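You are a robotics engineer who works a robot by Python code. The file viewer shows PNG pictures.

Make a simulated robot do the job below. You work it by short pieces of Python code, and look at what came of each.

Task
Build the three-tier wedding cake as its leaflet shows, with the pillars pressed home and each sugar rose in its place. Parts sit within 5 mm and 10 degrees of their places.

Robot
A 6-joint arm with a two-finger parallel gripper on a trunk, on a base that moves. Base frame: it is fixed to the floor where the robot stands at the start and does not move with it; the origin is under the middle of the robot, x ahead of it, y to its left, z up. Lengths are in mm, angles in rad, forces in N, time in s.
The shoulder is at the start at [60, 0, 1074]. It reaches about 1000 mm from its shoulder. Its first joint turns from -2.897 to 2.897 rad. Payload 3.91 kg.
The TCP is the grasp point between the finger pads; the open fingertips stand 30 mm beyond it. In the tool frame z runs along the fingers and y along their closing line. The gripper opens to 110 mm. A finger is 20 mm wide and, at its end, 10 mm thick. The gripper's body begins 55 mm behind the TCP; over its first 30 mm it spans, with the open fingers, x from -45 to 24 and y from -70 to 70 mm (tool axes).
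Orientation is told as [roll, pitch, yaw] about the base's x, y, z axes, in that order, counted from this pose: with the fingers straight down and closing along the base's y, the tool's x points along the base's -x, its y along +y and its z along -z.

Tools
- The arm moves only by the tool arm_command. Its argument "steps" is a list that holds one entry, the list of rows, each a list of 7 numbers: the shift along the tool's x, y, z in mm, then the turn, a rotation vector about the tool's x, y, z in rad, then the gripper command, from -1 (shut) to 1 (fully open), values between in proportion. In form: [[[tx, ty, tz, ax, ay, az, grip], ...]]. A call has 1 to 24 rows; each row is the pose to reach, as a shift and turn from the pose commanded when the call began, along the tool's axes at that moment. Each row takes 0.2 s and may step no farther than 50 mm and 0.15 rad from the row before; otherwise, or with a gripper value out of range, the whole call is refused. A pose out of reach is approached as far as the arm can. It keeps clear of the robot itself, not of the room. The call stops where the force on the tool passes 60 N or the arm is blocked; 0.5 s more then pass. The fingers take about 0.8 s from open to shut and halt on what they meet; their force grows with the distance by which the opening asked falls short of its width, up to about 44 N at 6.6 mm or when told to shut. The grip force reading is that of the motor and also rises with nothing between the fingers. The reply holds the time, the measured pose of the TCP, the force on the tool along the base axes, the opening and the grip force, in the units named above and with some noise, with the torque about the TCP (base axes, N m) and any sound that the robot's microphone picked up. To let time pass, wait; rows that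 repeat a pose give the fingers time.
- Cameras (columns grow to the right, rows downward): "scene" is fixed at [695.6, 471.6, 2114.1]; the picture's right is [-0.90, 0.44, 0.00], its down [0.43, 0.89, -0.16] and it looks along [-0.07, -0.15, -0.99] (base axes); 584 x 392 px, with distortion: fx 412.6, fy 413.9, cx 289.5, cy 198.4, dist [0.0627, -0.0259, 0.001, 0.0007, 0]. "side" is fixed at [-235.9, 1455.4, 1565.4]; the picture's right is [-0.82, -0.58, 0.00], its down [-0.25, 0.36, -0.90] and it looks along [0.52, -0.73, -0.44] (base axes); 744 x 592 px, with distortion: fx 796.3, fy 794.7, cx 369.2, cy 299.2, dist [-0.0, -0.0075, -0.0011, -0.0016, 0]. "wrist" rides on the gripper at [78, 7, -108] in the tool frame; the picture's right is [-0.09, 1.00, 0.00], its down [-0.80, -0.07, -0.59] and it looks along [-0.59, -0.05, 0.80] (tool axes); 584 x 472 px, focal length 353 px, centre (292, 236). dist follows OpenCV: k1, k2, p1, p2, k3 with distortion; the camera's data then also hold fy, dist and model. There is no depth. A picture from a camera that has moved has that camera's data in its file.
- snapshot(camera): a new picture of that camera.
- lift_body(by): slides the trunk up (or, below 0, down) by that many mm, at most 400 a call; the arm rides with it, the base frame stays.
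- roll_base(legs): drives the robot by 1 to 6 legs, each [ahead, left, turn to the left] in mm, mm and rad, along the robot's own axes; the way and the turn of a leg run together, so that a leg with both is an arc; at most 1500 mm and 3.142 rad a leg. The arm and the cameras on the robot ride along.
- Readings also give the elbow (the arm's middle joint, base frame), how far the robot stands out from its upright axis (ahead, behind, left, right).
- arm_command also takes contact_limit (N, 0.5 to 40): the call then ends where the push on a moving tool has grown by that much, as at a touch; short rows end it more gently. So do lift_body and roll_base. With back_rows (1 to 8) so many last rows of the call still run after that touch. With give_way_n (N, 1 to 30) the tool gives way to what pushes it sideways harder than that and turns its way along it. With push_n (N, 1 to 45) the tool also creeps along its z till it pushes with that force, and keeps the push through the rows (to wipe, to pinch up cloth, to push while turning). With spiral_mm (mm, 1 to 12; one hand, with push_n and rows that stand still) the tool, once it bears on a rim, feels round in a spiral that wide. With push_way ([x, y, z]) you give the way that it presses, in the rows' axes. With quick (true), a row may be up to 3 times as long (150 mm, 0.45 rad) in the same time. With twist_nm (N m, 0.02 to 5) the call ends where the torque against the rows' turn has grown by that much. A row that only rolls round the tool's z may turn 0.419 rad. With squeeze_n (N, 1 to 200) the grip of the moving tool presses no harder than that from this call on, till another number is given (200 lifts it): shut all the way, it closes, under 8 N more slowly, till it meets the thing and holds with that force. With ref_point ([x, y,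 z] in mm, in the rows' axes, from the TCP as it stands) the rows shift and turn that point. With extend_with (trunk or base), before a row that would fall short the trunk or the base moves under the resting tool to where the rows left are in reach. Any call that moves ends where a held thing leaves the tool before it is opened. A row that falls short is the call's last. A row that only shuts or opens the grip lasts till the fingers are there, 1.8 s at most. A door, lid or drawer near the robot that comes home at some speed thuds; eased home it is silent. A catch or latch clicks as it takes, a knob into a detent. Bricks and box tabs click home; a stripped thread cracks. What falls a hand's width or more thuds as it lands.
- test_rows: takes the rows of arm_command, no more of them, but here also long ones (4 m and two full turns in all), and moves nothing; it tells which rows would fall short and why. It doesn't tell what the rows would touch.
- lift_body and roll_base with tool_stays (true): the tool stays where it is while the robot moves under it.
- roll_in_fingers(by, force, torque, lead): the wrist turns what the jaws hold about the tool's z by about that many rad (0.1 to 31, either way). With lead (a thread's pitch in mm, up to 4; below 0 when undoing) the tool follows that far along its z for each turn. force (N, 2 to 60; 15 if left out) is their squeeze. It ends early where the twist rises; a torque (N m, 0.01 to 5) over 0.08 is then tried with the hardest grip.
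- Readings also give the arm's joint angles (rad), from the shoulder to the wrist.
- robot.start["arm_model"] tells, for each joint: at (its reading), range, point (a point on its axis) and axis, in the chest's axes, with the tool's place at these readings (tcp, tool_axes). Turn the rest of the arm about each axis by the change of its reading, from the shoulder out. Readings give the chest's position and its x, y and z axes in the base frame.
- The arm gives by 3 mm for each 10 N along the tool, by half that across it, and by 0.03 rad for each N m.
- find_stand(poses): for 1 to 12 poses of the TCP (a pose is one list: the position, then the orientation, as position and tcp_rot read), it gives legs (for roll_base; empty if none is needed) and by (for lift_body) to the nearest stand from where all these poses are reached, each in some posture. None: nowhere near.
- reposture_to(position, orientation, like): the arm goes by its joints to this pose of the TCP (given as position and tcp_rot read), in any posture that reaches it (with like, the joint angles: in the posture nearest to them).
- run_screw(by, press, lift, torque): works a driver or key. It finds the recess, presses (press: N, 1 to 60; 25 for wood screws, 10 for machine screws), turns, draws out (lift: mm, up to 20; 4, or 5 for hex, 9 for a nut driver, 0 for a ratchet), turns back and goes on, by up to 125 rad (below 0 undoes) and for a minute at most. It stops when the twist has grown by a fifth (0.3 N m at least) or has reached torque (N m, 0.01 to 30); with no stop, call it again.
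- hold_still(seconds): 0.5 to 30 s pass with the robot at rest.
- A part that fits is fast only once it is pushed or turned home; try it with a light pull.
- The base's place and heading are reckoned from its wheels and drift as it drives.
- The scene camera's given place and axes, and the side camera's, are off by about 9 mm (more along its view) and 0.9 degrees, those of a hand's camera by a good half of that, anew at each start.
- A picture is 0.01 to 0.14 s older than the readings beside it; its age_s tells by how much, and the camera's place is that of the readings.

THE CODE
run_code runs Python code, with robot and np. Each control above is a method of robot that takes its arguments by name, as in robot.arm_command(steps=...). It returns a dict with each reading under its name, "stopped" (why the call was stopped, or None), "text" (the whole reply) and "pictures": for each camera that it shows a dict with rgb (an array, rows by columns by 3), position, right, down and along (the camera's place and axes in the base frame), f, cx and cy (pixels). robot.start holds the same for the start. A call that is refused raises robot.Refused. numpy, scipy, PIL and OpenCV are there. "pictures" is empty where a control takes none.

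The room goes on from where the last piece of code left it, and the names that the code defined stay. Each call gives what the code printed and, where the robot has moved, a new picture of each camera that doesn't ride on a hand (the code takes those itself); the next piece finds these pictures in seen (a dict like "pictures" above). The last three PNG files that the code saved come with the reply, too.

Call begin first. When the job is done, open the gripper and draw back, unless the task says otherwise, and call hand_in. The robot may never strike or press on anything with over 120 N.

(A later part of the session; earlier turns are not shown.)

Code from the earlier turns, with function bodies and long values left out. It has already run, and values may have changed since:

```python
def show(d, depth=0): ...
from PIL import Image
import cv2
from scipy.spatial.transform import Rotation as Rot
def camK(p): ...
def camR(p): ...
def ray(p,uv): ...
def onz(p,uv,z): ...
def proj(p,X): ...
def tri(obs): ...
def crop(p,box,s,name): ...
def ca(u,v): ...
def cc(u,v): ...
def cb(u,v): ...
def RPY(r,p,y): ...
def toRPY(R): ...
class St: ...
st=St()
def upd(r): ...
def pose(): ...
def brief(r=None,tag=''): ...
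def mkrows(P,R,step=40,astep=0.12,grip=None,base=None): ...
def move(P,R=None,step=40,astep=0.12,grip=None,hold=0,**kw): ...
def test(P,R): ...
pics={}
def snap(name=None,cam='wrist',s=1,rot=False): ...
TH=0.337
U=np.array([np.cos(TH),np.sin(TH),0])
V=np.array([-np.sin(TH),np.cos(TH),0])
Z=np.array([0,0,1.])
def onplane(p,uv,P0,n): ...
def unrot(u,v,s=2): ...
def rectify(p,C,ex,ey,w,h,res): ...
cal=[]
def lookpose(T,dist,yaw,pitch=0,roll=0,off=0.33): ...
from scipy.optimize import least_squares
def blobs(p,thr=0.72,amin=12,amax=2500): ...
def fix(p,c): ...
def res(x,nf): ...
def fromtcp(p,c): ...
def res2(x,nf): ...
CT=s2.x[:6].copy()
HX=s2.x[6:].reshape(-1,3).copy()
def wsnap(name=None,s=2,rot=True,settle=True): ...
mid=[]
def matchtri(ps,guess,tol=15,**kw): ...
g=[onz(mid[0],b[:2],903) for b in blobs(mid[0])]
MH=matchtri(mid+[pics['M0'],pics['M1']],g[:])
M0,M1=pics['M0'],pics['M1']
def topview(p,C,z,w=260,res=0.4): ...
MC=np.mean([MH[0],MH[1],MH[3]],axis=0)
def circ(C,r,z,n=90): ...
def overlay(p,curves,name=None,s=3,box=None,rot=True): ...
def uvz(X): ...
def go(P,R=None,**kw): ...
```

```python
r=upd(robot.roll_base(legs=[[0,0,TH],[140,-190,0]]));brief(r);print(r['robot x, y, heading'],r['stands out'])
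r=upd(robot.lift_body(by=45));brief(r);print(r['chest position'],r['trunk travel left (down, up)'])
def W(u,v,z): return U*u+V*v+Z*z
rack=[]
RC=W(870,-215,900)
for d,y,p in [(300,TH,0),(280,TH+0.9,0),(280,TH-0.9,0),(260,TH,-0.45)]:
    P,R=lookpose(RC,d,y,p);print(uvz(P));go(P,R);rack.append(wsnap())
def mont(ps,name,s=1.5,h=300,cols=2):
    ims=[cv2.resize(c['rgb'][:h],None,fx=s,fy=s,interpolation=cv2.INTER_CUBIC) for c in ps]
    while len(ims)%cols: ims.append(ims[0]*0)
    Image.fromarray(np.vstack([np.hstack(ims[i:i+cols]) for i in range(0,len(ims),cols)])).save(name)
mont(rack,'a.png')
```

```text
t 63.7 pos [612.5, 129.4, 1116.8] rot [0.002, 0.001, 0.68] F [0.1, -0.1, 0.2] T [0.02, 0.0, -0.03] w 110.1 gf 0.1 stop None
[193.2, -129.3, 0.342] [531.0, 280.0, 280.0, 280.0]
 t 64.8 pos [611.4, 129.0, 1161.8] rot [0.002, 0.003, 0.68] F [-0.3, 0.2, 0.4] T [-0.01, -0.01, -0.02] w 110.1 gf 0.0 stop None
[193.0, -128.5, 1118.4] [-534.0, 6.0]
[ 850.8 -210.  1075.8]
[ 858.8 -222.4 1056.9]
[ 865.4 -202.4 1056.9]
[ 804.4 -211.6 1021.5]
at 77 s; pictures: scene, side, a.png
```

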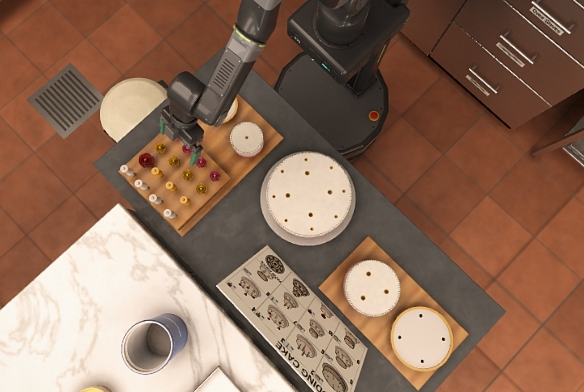

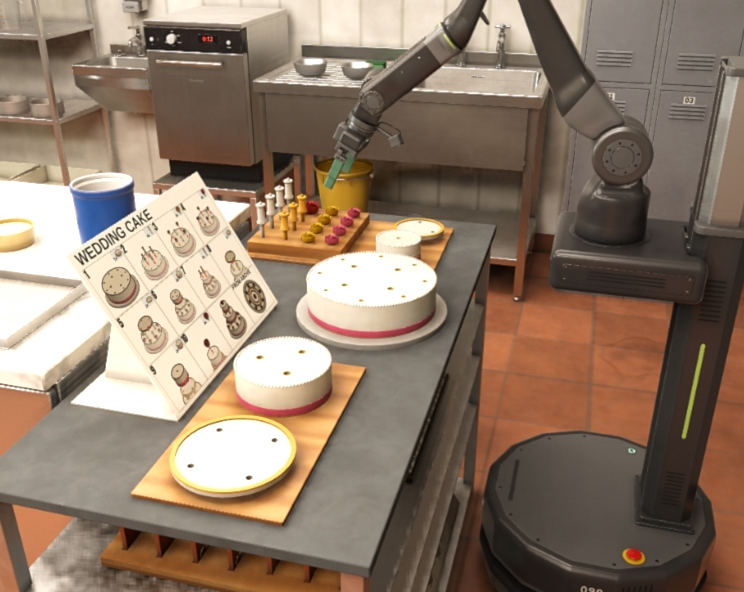

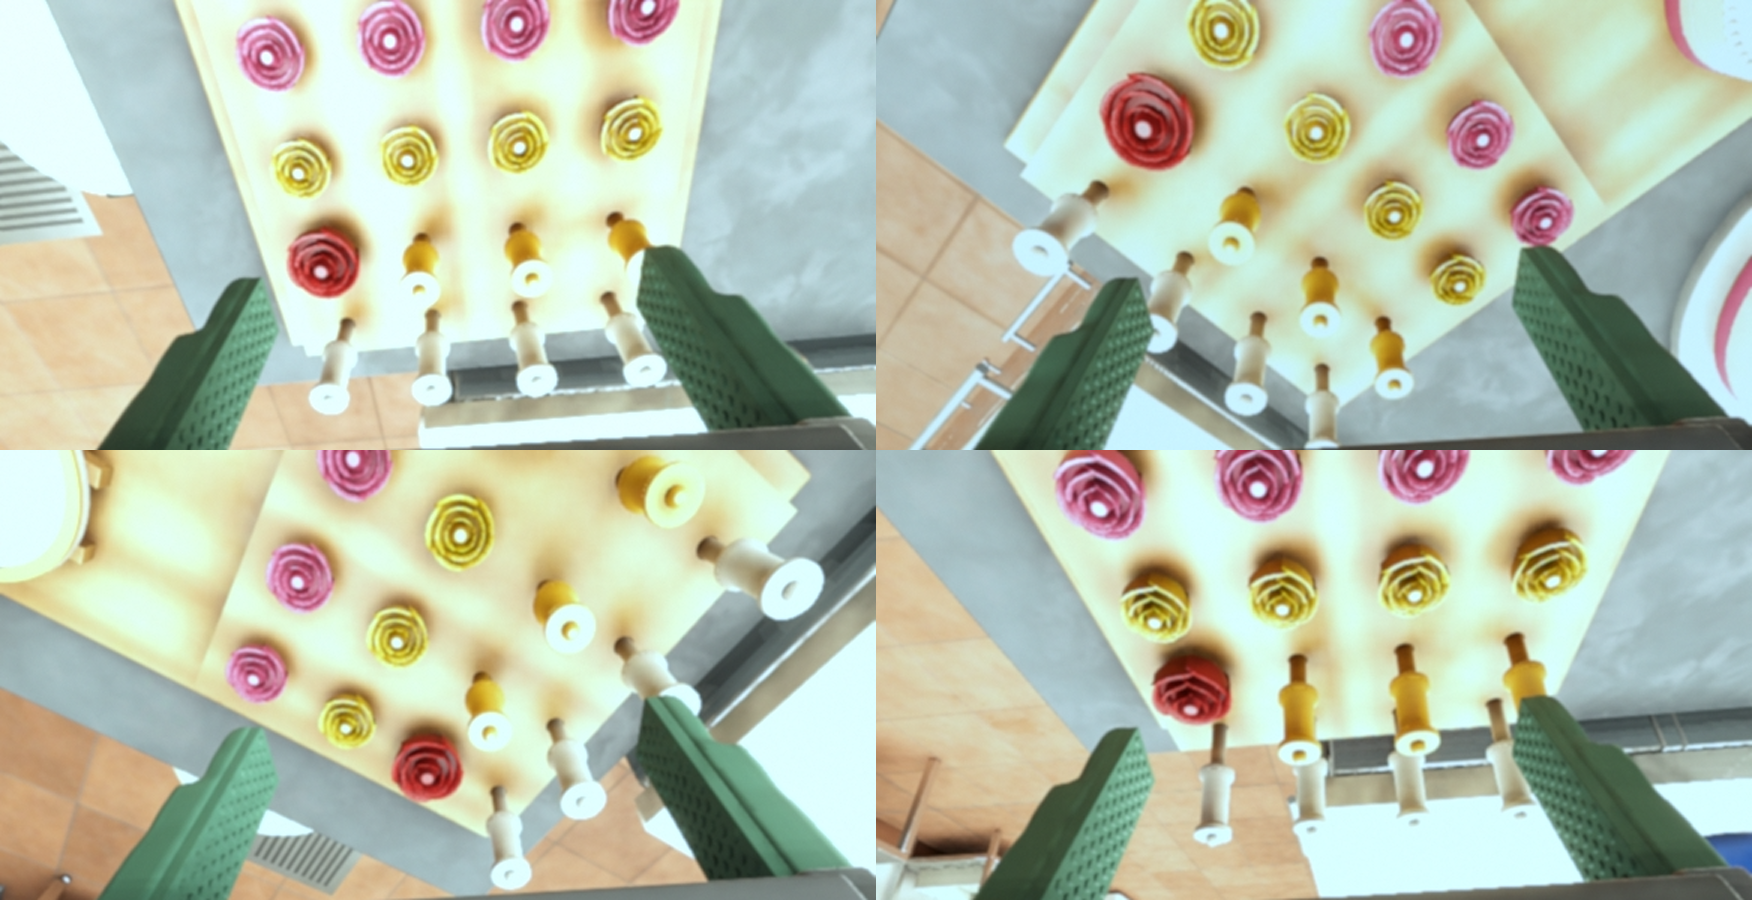

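```python
def mpx(x,y,s=1.5,h=300,cols=2):
    tw,th=584*s,h*s;i=int(y//th)*cols+int(x//tw)
    return i,np.array([(x%tw+.5)/s-.5,(y%th+.5)/s-.5])
def mtri(ps,pts,**kw):
    o=[(ps[i],uv) for i,uv in (mpx(*q,**kw) for q in pts)]
    X,e=tri(o);return X,np.abs(e).max()
F={'p0':[(266,58),(253,679),(1098,509)],'p1':[(389,41),(1406,39),(297,582),(1257,488)],'p2':[(517,23),(1483,140),(353,459),(1425,468)],'p3':[(648,6),(1546,222)],
'y0':[(298,173),(1221,30),(346,728),(1154,623)],'y1':[(407,160),(1316,132),(397,642),(1281,609)],'y2':[(519,147),(1394,216),(460,535),(1414,595)],'y3':[(635,133),(1459,286),(1553,580)],
'r':[(321,271),(1143,129),(426,778),(1193,709)],
'g1':[(419,288),(1231,241),(489,731),(1299,752)],'g2':[(532,277),(1321,319),(570,627),(1418,741)],'g3':[(1394,382),(675,495)],
'w0':[(329,396),(1040,250),(511,872),(1212,833)],'w1':[(432,386),(584,800)],'w2':[(537,378),(1245,396)],'w3':[(645,368),(792,587)],
'w0b':[(348,322),(1100,187),(499,791),(1220,728)],'w1b':[(432,314),(1185,257),(556,723)],'w2b':[(519,303),(1258,316),(624,643)],'w3b':[(609,297),(1323,368),(708,548),(1496,703)],
'g1b':[(423,238),(1247,192),(483,677),(1298,659)],'g2b':[(518,228),(1320,262),(547,585),(1404,648)],'g3b':[(615,217),(1384,321),(1513,637)]}
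RK={}
for k,v in F.items():
    X,e=mtri(rack,v);RK[k]=X;print(k,uvz(X),e)
go(W(870,-215,1040),RPY(0,0,TH))
R=RPY(0,-0.45,TH);go(W(880,-150,990),R);a=wsnap('K1',s=2)
```

```text
p0 [ 801.1 -296.1  892. ] 2.1
p1 [ 798.2 -234.2  893.7] 2.3
p2 [ 795.9 -173.3  893.9] 2.0
p3 [ 793.1 -116.1  901. ] 0.4
y0 [ 857.  -292.5  894.1] 2.1
y1 [ 854.9 -232.1  893.5] 1.9
y2 [ 852.6 -171.5  893.4] 1.7
y3 [ 850.  -110.6  893.3] 1.4
r [ 913.2 -290.   902.1] 2.1
g1 [ 911.  -230.1  935.5] 1.8
g2 [ 909.1 -168.8  934.7] 2.0
g3 [ 906.5 -108.6  937.4] 1.4
w0 [ 970.3 -288.9  951.6] 2.1
w1 [ 973.4 -230.1  945.5] 1.4
w2 [ 961.3 -169.3  957.1] 0.2
w3 [ 969.4 -104.4  944.6] 0.5
w0b [ 969.1 -288.   874. ] 1.9
w1b [ 968.2 -227.9  871.6] 1.8
w2b [ 965.8 -167.1  870.7] 1.7
w3b [ 962.9 -106.3  873.5] 2.3
g1b [ 910.9 -229.4  871.4] 2.1
g2b [ 908.9 -168.6  870.7] 1.4
g3b [ 904.7 -109.3  873.2] 1.2
at 80 s; pictures: scene, side, K1.png
```

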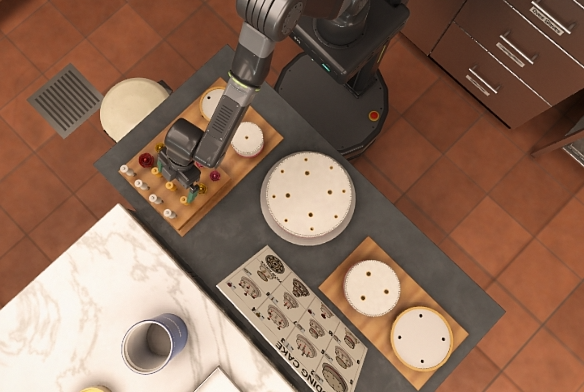

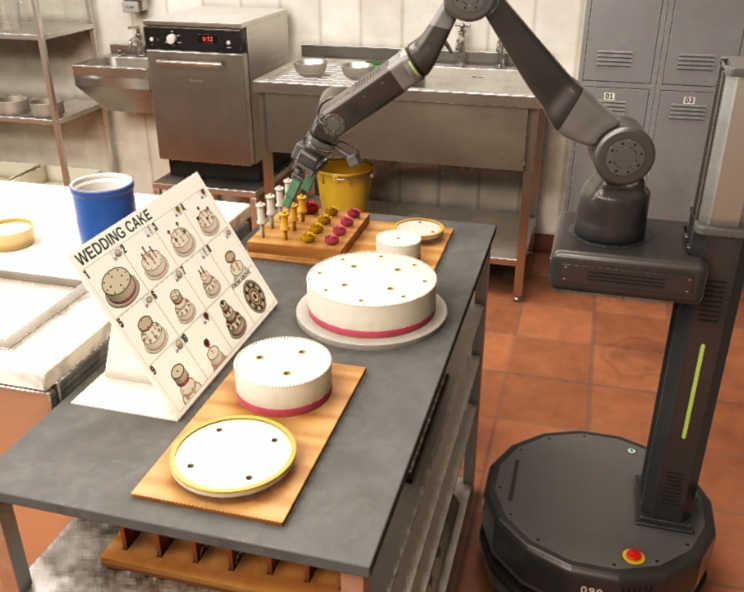

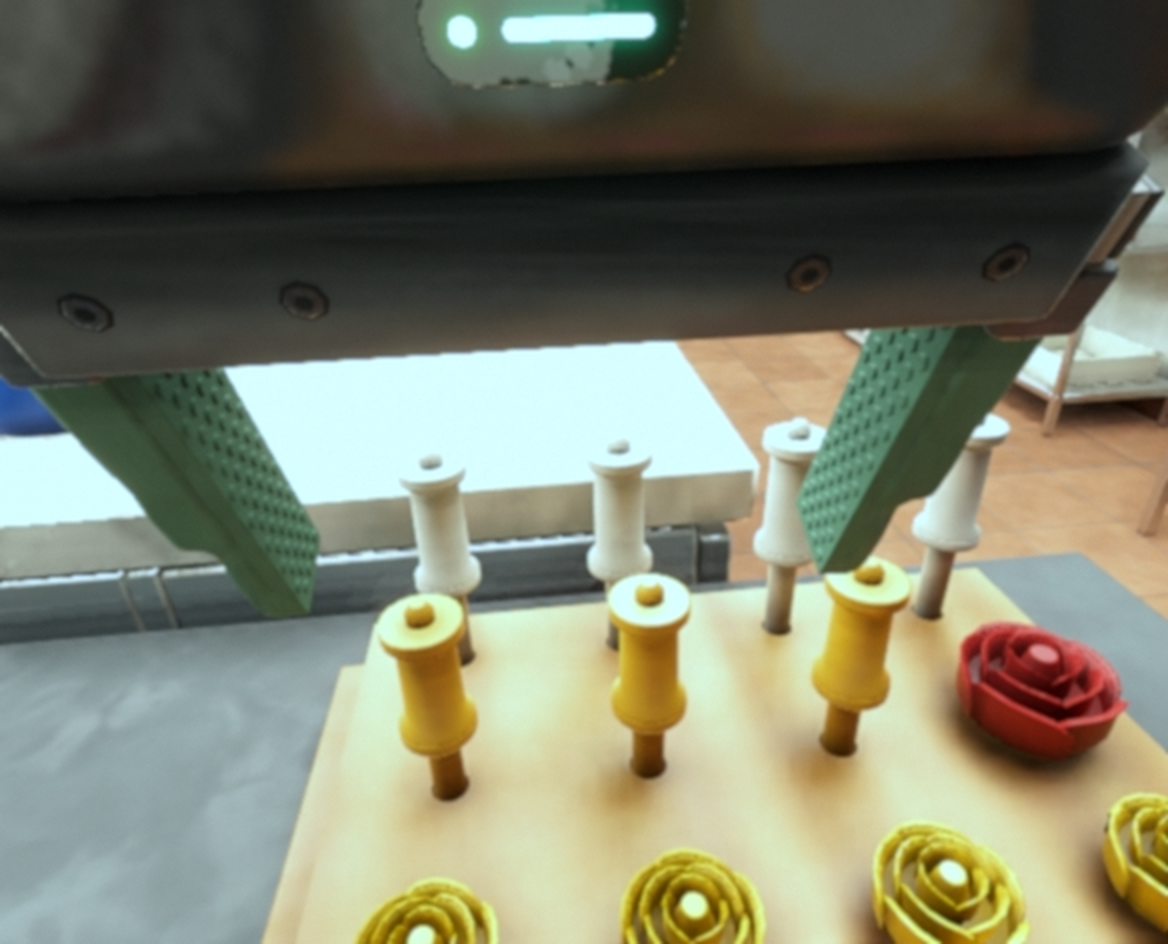

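```python
ks=[k for k in RK if k not in('p3','w1','w2','w3','g3')]
rowi={'p':0,'y':1,'g':2,'r':2,'w':3}
A=np.array([[1,rowi[k[0]],int(k[1]) if k!='r' else 0] for k in ks],float);B=np.array([RK[k][:2] for k in ks])
G=np.linalg.lstsq(A,B,rcond=None)[0];print(G,np.abs(A@G-B).max())
def slot(k): return np.r_[np.array([1,rowi[k[0]],int(k[1]) if k!='r' else 0])@G,0]
K1=pics['K1']
def prof(p,k,pts):
    C=slot(k);o=p['position'];n=(C-o)*[1,1,0];n/=np.linalg.norm(n)
    out=[]
    for q in pts:
        X=onplane(p,q,C,n);out.append(((X-C)@np.cross(Z,n)).round(1));out.append(X[2].round(1))
    return np.array(out).reshape(-1,2).tolist()
print('gold',prof(K1,'g2',[unrot(*q) for q in [(648,588),(608,598),(690,598),(620,660),(678,660),(611,702),(687,702),(633,762),(666,762)]]))
print('white',prof(K1,'w2',[unrot(*q) for q in [(618,444),(587,455),(651,455),(594,510),(645,510),(587,560),(653,560)]]))
print('white',prof(K1,'w1',[unrot(*q) for q in [(799,424),(762,436),(754,545),(763,625),(791,627)]]))
def G_(w): return 2*w/110-1
RD=RPY(0,0,TH)
go(W(900,-130,1030),RD)
brief(go(slot('w3')+Z*1000,RD,grip=G_(50)));a=wsnap('K2',s=2)
```

```text
[[853.27390078 -13.68398032]
 [ 52.49565444  20.77393532]
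 [-22.37207433  56.47169748]] 1.3154157811513016
gold [[-0.3, 941.2], [10.4, 937.5], [-11.5, 938.3], [7.3, 915.8], [-9.0, 916.6], [10.1, 899.4], [-12.1, 900.7], [3.6, 874.6], [-6.6, 875.3]]
white [[-1.0, 957.5], [9.3, 953.6], [-11.8, 953.3], [7.5, 932.6], [-10.0, 932.4], [10.5, 911.9], [-13.0, 911.7]]
white [[-1.0, 960.0], [10.5, 954.4], [9.8, 910.4], [3.5, 874.4], [-6.9, 875.7]]
 t 82.4 pos [944.7, 221.5, 1000.9] rot [0.0, 0.002, 0.337] F [0.1, -0.2, 0.1] T [0.0, 0.01, 0.0] w 50.5 gf 0.1 stop None
     ["joints allow a turn about the tool's z of: [2.793, -3.142]"]
at 83 s; pictures: scene, side, K2.png
```

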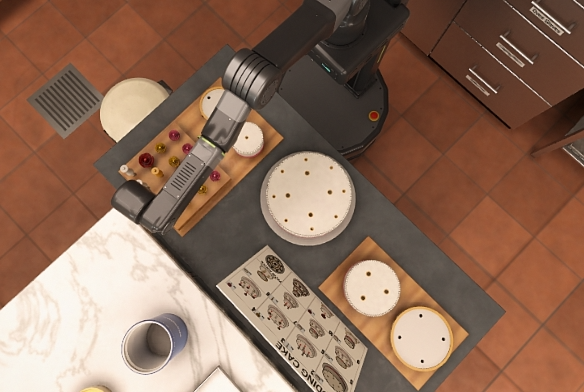

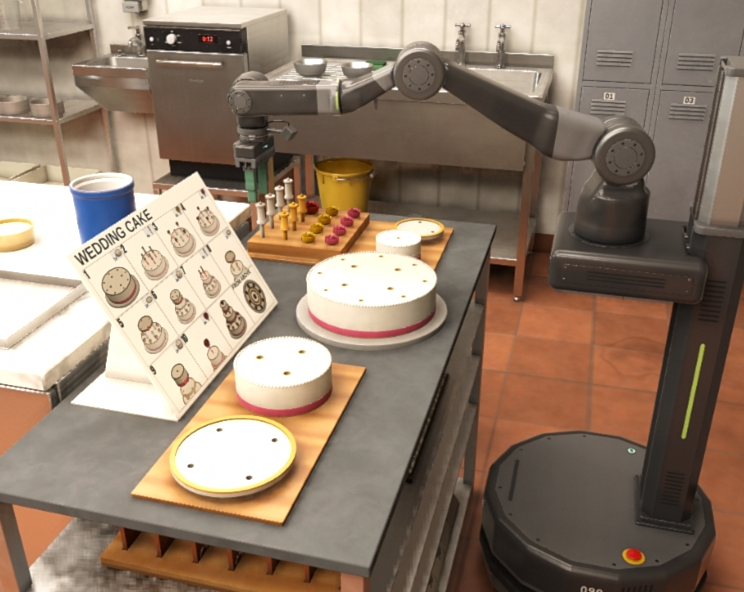

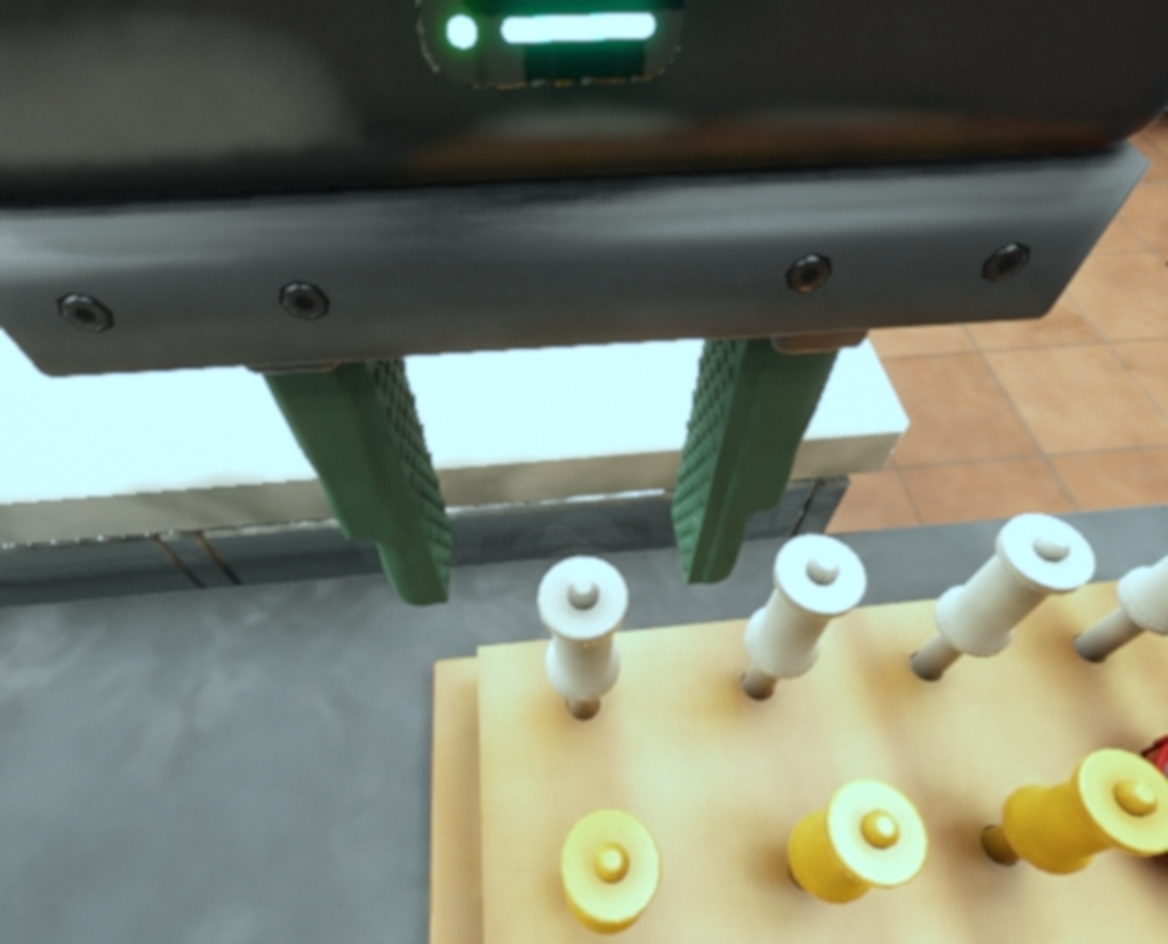

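```python
def toolpts(p,pts): P,R=p['tcp'];return P+np.array(pts,float)@R.T
def seg(a,b,n=12): return np.linspace(a,b,n)
def fingers(p,w):
    o=[]
    for s in(1,-1):
        o+= [seg([10,s*w/2,30],[-10,s*w/2,30]),seg([10,s*w/2,30],[10,s*(w/2+10),30]),seg([10,s*w/2,30],[10,s*w/2,-30],20),seg([-10,s*w/2,30],[-10,s*w/2,-30],20)]
    return toolpts(p,np.vstack(o))
K2=pics['K2']
overlay(K2,[fingers(K2,50.5),np.vstack([circ(slot(k),11,953,30) for k in('w3','w2','w1')]),np.vstack([circ(slot(k),5,874,20) for k in('w3','w2','w1')]),np.vstack([circ(slot(k),11,937.5,30) for k in('g3','g2')])],'a.png',s=4,box=(60,0,420,300));
for k,q1,q2 in [('w3',(583,598),(432,470)),('w2',(820,575),(619,455)),('w1',(1045,553),(797,436))]:
    X,e=tri([(K2,unrot(*q1)),(K1,unrot(*q2))]);print(k,uvz(X),uvz(slot(k)),e)
```

```text
w3 [ 963.  -107.5  953. ] [ 962.7 -106.2    0. ] [array([ 0.7, -0.3]), array([-0.5,  0.2])]
w2 [ 964.8 -168.2  953.6] [ 965.1 -166.9    0. ] [array([ 0.2, -0.1]), array([-0.1,  0.1])]
w1 [ 965.9 -227.3  955.9] [ 967.5 -227.6    0. ] [array([-1.3,  0.4]), array([ 0.8, -0.5])]
at 83 s; pictures: a.png
```

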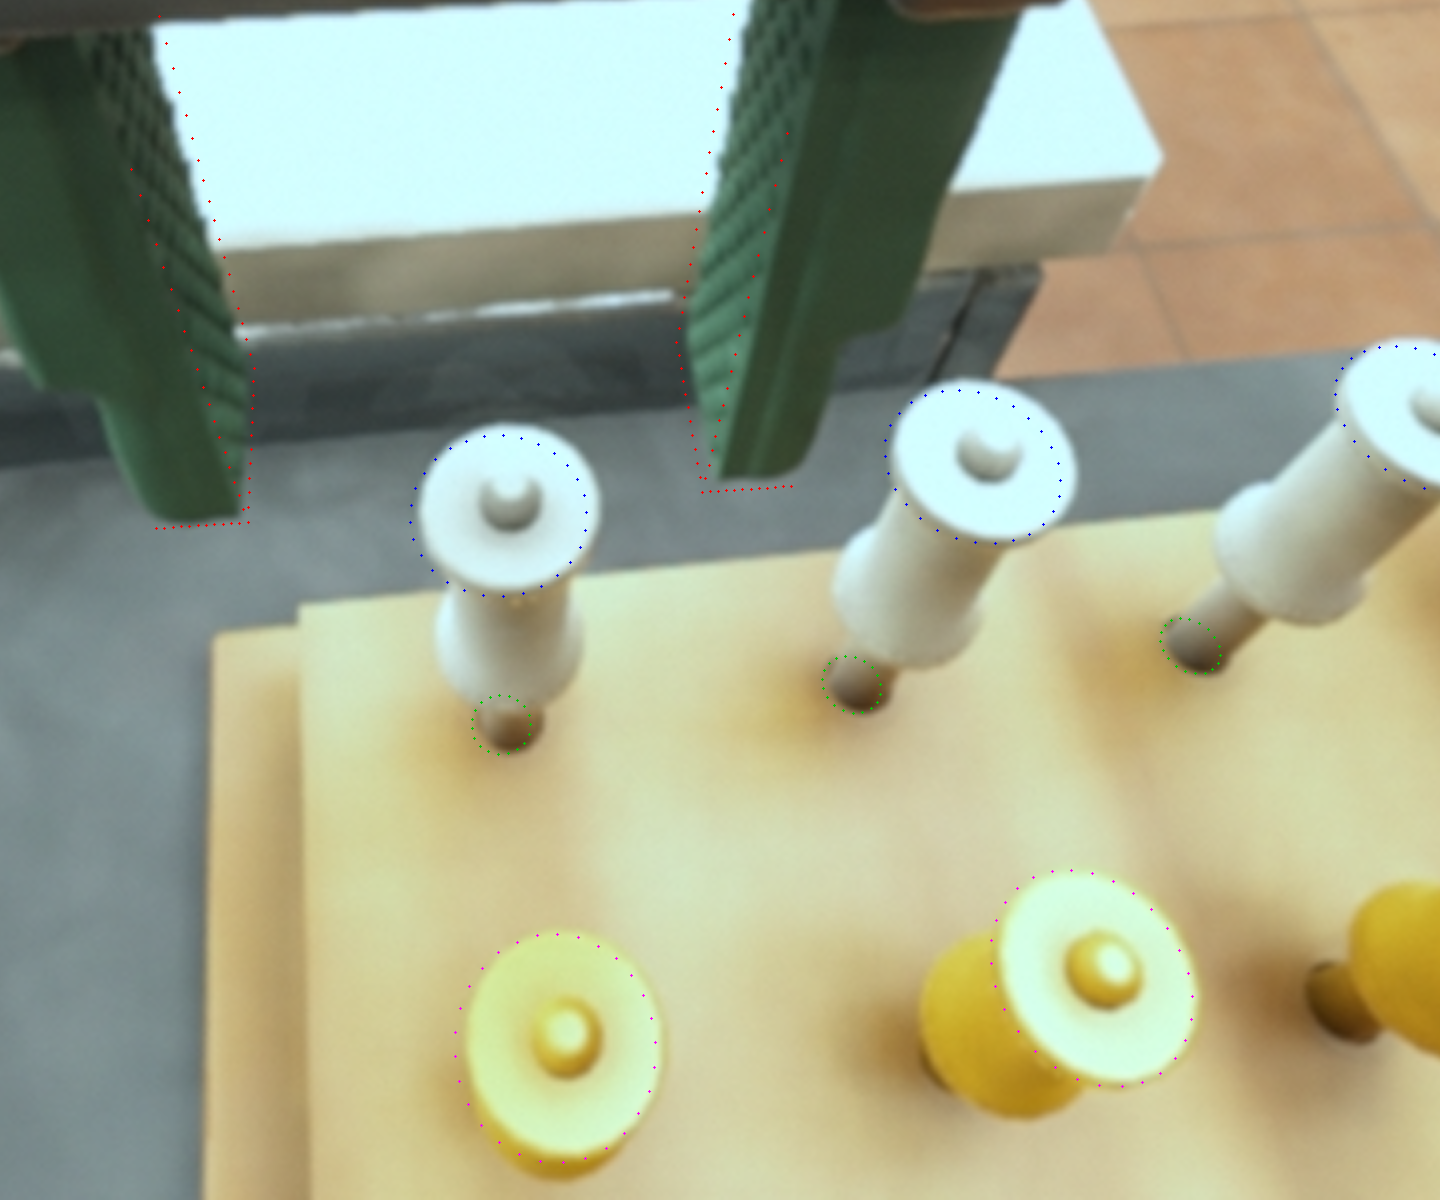

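```python
go(W(850,-100,1050),RD)
C1=HX[:4].mean(0)
cs=[]
for d,y,p in [(270,TH+0.6,0),(250,TH+1.4,0.1),(250,TH-0.2,0.1)]:
    P,R=lookpose(C1-R_@np.zeros(3) if False else C1,d,y,p,off=0.42);go(P,R);cs.append(wsnap())
def pattern(x):
    c=np.array([x[0],x[1],x[2]])
    return np.array([c+62*np.array([np.cos(a),np.sin(a),0]) for a in x[3]+np.radians(90*np.arange(4))]+[c+103*np.array([np.cos(a),np.sin(a),0]) for a in x[3]+np.radians(45*np.arange(8))])
def fitpat(ps,x0,pat=pattern,tol=14,fixz=False,**kw):
    bl=[blobs(p,**kw) for p in ps];x=np.array(x0,float)
    for t in (tol,5):
        X=pat(x);ob=[]
        for p,b in zip(ps,bl):
            for (u,v,a) in b:
                d=np.linalg.norm(X-onz(p,(u,v),x[2]),axis=1)
                if d.min()<t: ob.append((p,d.argmin(),np.array([u,v])))
        def f(y):
            X=pat(y);return np.r_[np.concatenate([proj(p,X[j])[0]-uv for p,j,uv in ob]),(y[2]-x0[2])*(50 if fixz else 0)]
        s=least_squares(f,x,loss='soft_l1');x=s.x
    return x,len(ob),np.sqrt(np.mean(s.fun**2))
x0=np.r_[C1,np.radians(70.1)]
print(x0,np.linalg.norm((HX-C1)[:,:2],axis=1).round(1))
CK,n,e=fitpat(cs,x0);print(CK,n,e)
for p in cs: print(fitpat([p],CK))
mont(cs,'a.png',s=1,cols=3)
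```

```text
[561.63575907 321.33663554 918.87031604   1.22347581] [ 62.4  62.4  62.4  62.4 104.4 103.9 103.6 103.8 103.5 103.5 103.4 103.4]
[555.01648459 327.3151136  920.43050616   1.23093699] 27 0.41643465149171893
(array([554.85075767, 326.86200772, 921.05827148,   1.23089709]), 10, np.float64(0.11569942904241559))
(array([555.48355443, 327.49932177, 920.55356001,   1.2310603 ]), 8, np.float64(0.10806534918783063))
(array([554.72438054, 327.44345696, 920.45343007,   1.23083393]), 9, np.float64(0.12134047633261556))
at 93 s; pictures: scene, side, a.png
```

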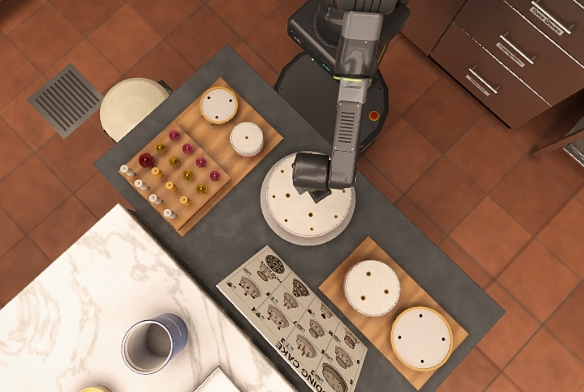

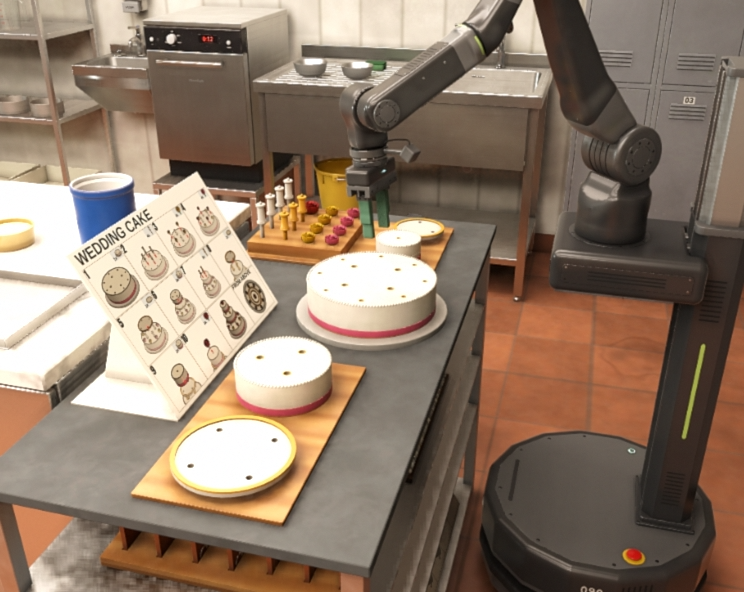

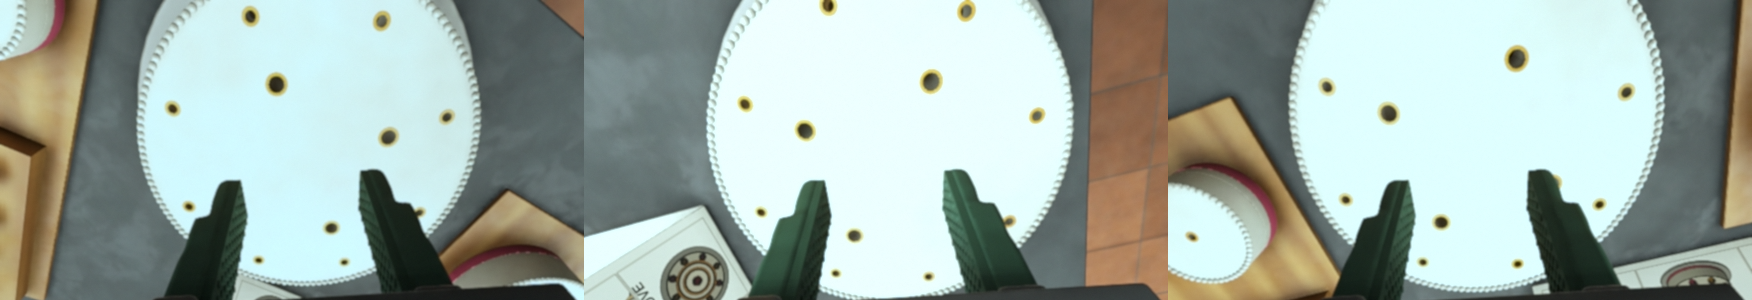

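```python
def perr(P,R):
    p,Ra=pose();return np.array(P)-p,Rot.from_matrix(R@Ra.T).as_rotvec()
def fine(P,R,tol=0.35,atol=0.003,n=4,**kw):
    for i in range(n):
        d,a=perr(P,R)
        if np.linalg.norm(d)<tol and np.linalg.norm(a)<atol: break
        r=move(P,R,hold=2,**kw)
        if r['stopped']: brief(r,'STOP');break
    return perr(P,R)
def grip(w,squeeze=None,n=2):
    st.grip=G_(w) if w>0 else -1.0
    kw={} if squeeze is None else {'squeeze_n':squeeze}
    return upd(robot.arm_command(steps=[[[0,0,0,0,0,0,st.grip]]*n],**kw))
OFFW=V*(-1.0)
go(W(850,-100,1050),RD)
tgt=slot('w3')+OFFW
go(tgt+Z*1000,RD);print(fine(tgt+Z*1000,RD))
brief(move(tgt+Z*941,RD,step=20,contact_limit=6))
print(fine(tgt+Z*941,RD));a=wsnap('K3')
brief()
```

```text
(array([-1.22470155,  0.3091672 , -0.6       ]), array([ 6.37202780e-03, -3.06546137e-03, -1.25000000e-05]))
 t 102.7 pos [943.4, 218.2, 938.7] rot [-0.005, -0.006, 0.337] F [1.0, -0.3, -0.1] T [0.01, 0.0, 0.01] w 50.5 gf 0.2 stop None
     ["joints allow a turn about the tool's z of: [2.793, -3.142]"]
(array([-1.82470155,  1.2091672 ,  0.2       ]), array([ 2.26637884e-03, -3.44434633e-03, -2.00000000e-06]))
 t 106.0 pos [945.7, 215.9, 940.8] rot [-0.001, 0.004, 0.337] F [0.0, -0.4, -0.4] T [0.0, -0.01, 0.01] w 50.5 gf 0.0 stop None
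     ['mean force: [-0.01, 0.06, 0.19]']
at 106 s; pictures: scene, side, K3.png
```

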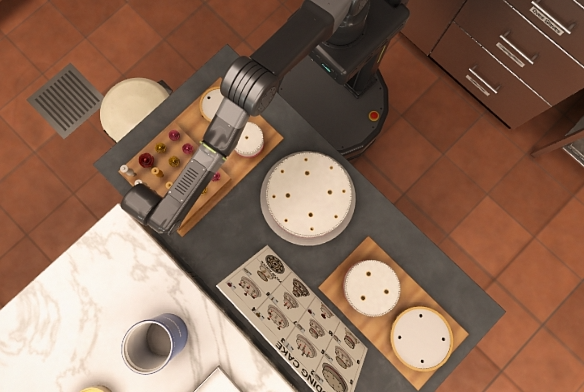

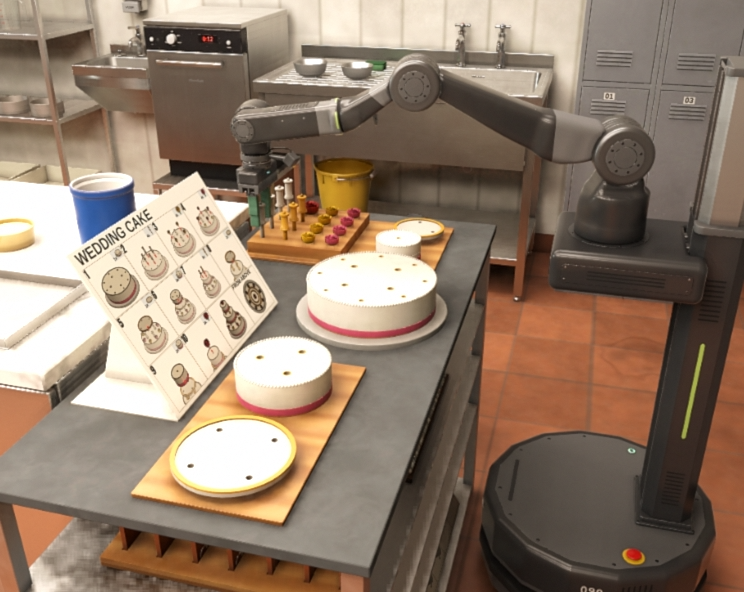

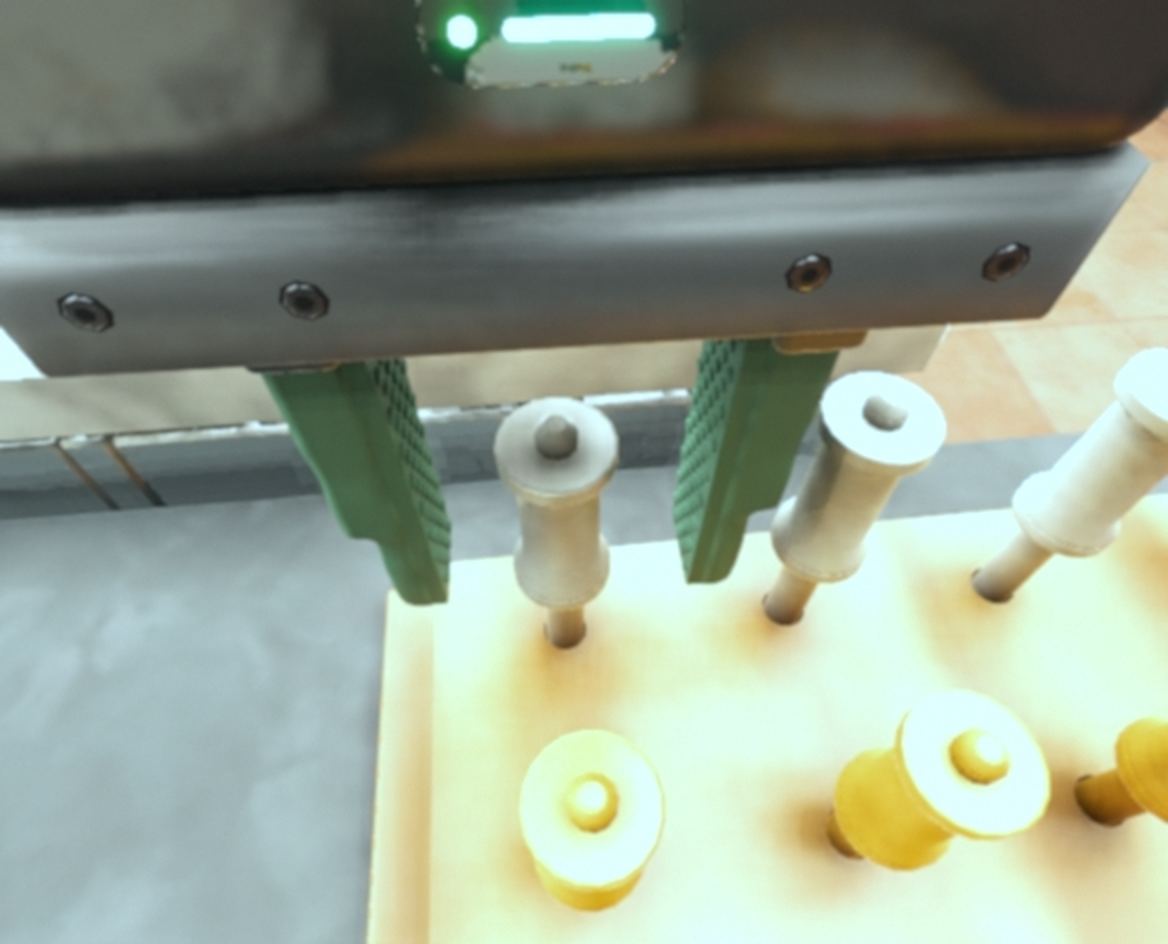

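```python
brief(grip(0,squeeze=30,n=3))
r=upd(robot.hold_still(seconds=0.5));brief(r)
b=wsnap('K4')
def rel(d,R=None,**kw):
    p,Ra=pose();return move(p+np.array(d,float),Ra if R is None else R,**kw)
brief(rel([0,0,12],step=6,contact_limit=12))
brief(rel([0,0,30],step=10,contact_limit=12))
b=wsnap('K5')
```

```text
t 108.8 pos [946.0, 216.0, 940.3] rot [0.002, 0.007, 0.338] F [-0.1, -0.5, -0.4] T [0.05, 0.01, 0.02] w 21.0 gf 25.5 stop None
     ['mean force: [-0.07, 0.25, 0.05]', "joints allow a turn about the tool's z of: [2.793, -3.142]"]
 t 109.3 pos [946.0, 216.0, 940.3] rot [0.002, 0.007, 0.338] F [0.2, 0.1, -0.3] T [0.0, -0.01, 0.02] w 21.0 gf 26.4 stop None
     ['mean force: [0.09, -0.27, 0.12]']
 t 110.7 pos [946.0, 217.1, 952.3] rot [0.002, 0.01, 0.336] F [-1.3, 0.1, -1.3] T [-0.02, 0.05, 0.0] w 21.0 gf 25.8 stop None
     ["joints allow a turn about the tool's z of: [2.793, -3.142]"]
 t 112.4 pos [945.8, 216.0, 982.5] rot [0.001, 0.003, 0.336] F [-0.7, 0.6, -0.1] T [-0.02, 0.02, -0.03] w 21.0 gf 25.7 stop None
     ["joints allow a turn about the tool's z of: [2.793, -3.142]"]
at 113 s; pictures: scene, side, K4.png, K5.png
```

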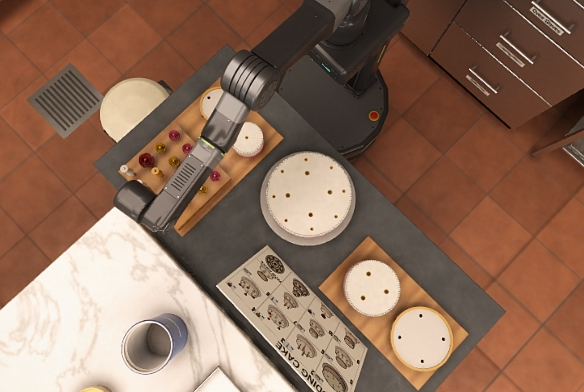

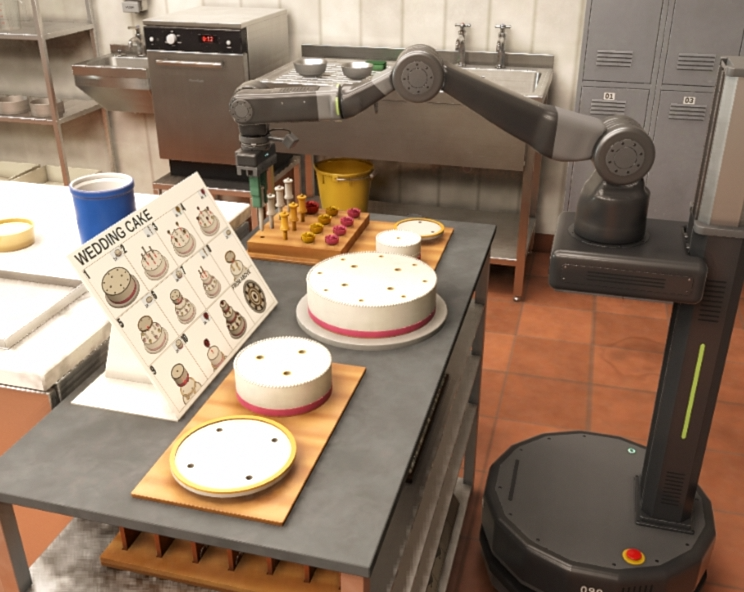

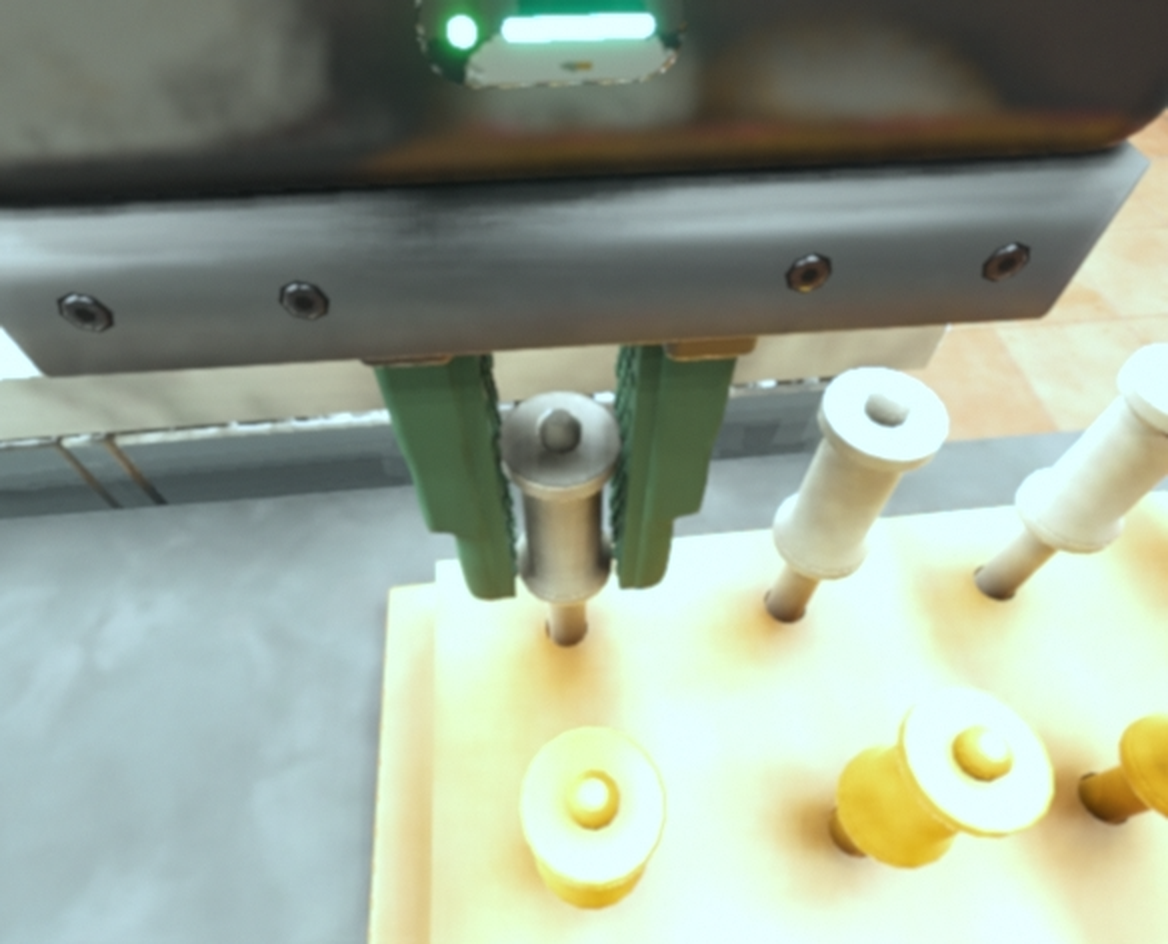

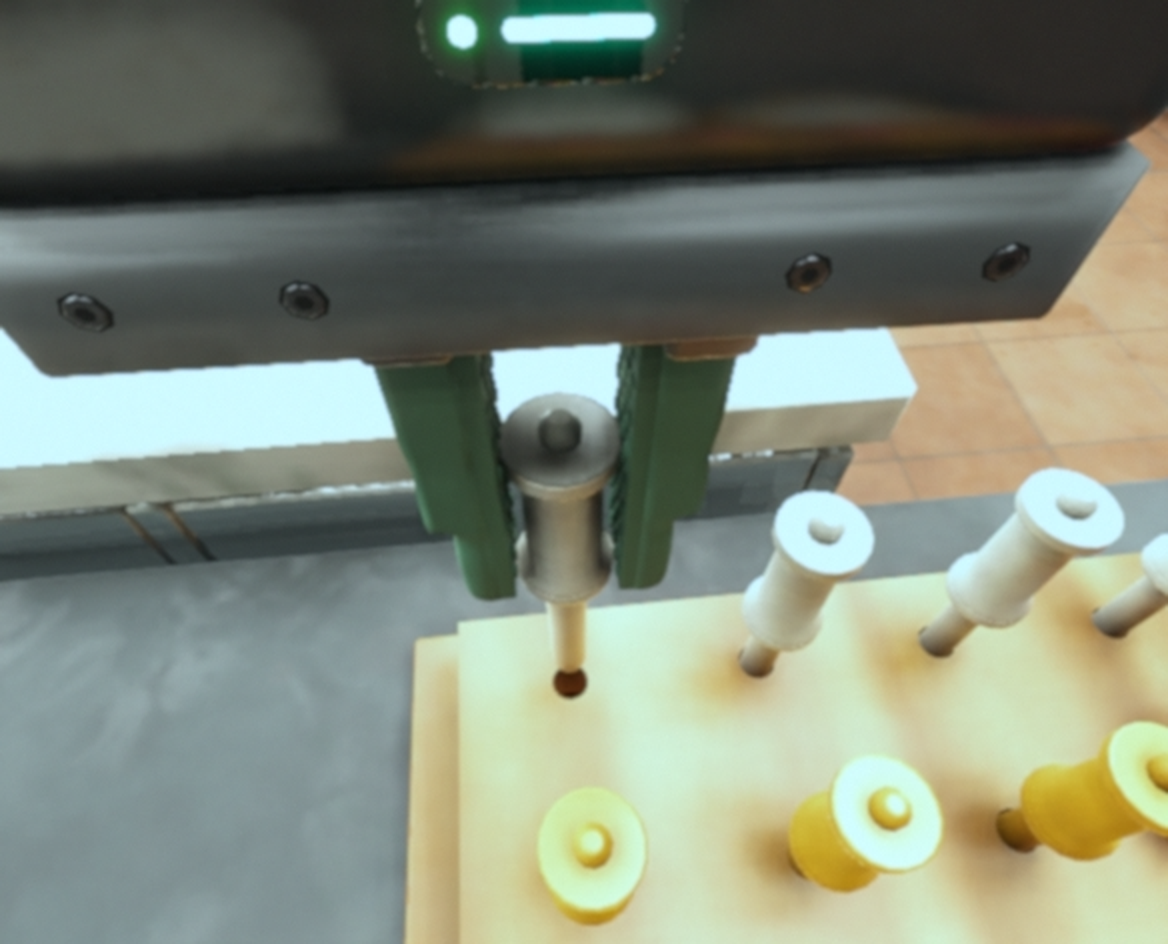

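```python
K4,K5=pics['K4'],pics['K5']
def intool(p,X): P,R=p['tcp'];return R.T@(X-P)
h=onz(K5,unrot(570,683),874);print('hole',uvz(h),intool(K4,h).round(1),intool(K5,h).round(1))
def toolplane(p,uv,x=None,z=None):
    P,R=p['tcp']
    X=onplane(p,uv,P+R[:,0]*x,R[:,0]) if x is not None else onplane(p,uv,P+R[:,2]*z,R[:,2])
    return intool(p,X)
print('top',toolplane(K5,unrot(560,440),z=-12.7).round(1),'tip',toolplane(K5,unrot(569,663),x=1.5).round(1))
go(slot('w3')+Z*1035,RD);go(W(850,-40,1075),RD)
HP=pattern(CK);print([uvz(h) for h in HP])
RI=RPY(0,0,TH+0.5)
go(HP[0]+Z*150,RI);brief(go(HP[0]+Z*103,RI,step=20));b=wsnap('K6')
```

```text
hole [ 962.6 -109.2  874. ] [ 1.1 -0.4 66.3] [  0.8  -0.4 108.2]
top [ -0.   -0.3 -12.7] tip [ 1.5 -0.3 89.8]
[array([670.9, 173.7, 920.4]), array([583.7, 164.2, 920.4]), array([593.2,  77.1, 920.4]), array([680.4,  86.6, 920.4]), array([696.5, 205.7, 920.4]), array([620.9, 227.8, 920.4]), array([551.7, 189.9, 920.4]), array([529.6, 114.2, 920.4]), array([567.5,  45.1, 920.4]), array([643.2,  23. , 920.4]), array([712.3,  60.9, 920.4]), array([734.4, 136.5, 920.4])]
 t 117.9 pos [575.0, 387.1, 1024.4] rot [-0.001, -0.001, 0.842] F [0.8, 0.2, -0.2] T [-0.01, -0.01, -0.02] w 21.0 gf 25.6 stop None
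     ["joints allow a turn about the tool's z of: [2.618, -3.142]"]
at 118 s; pictures: scene, side, K6.png
```

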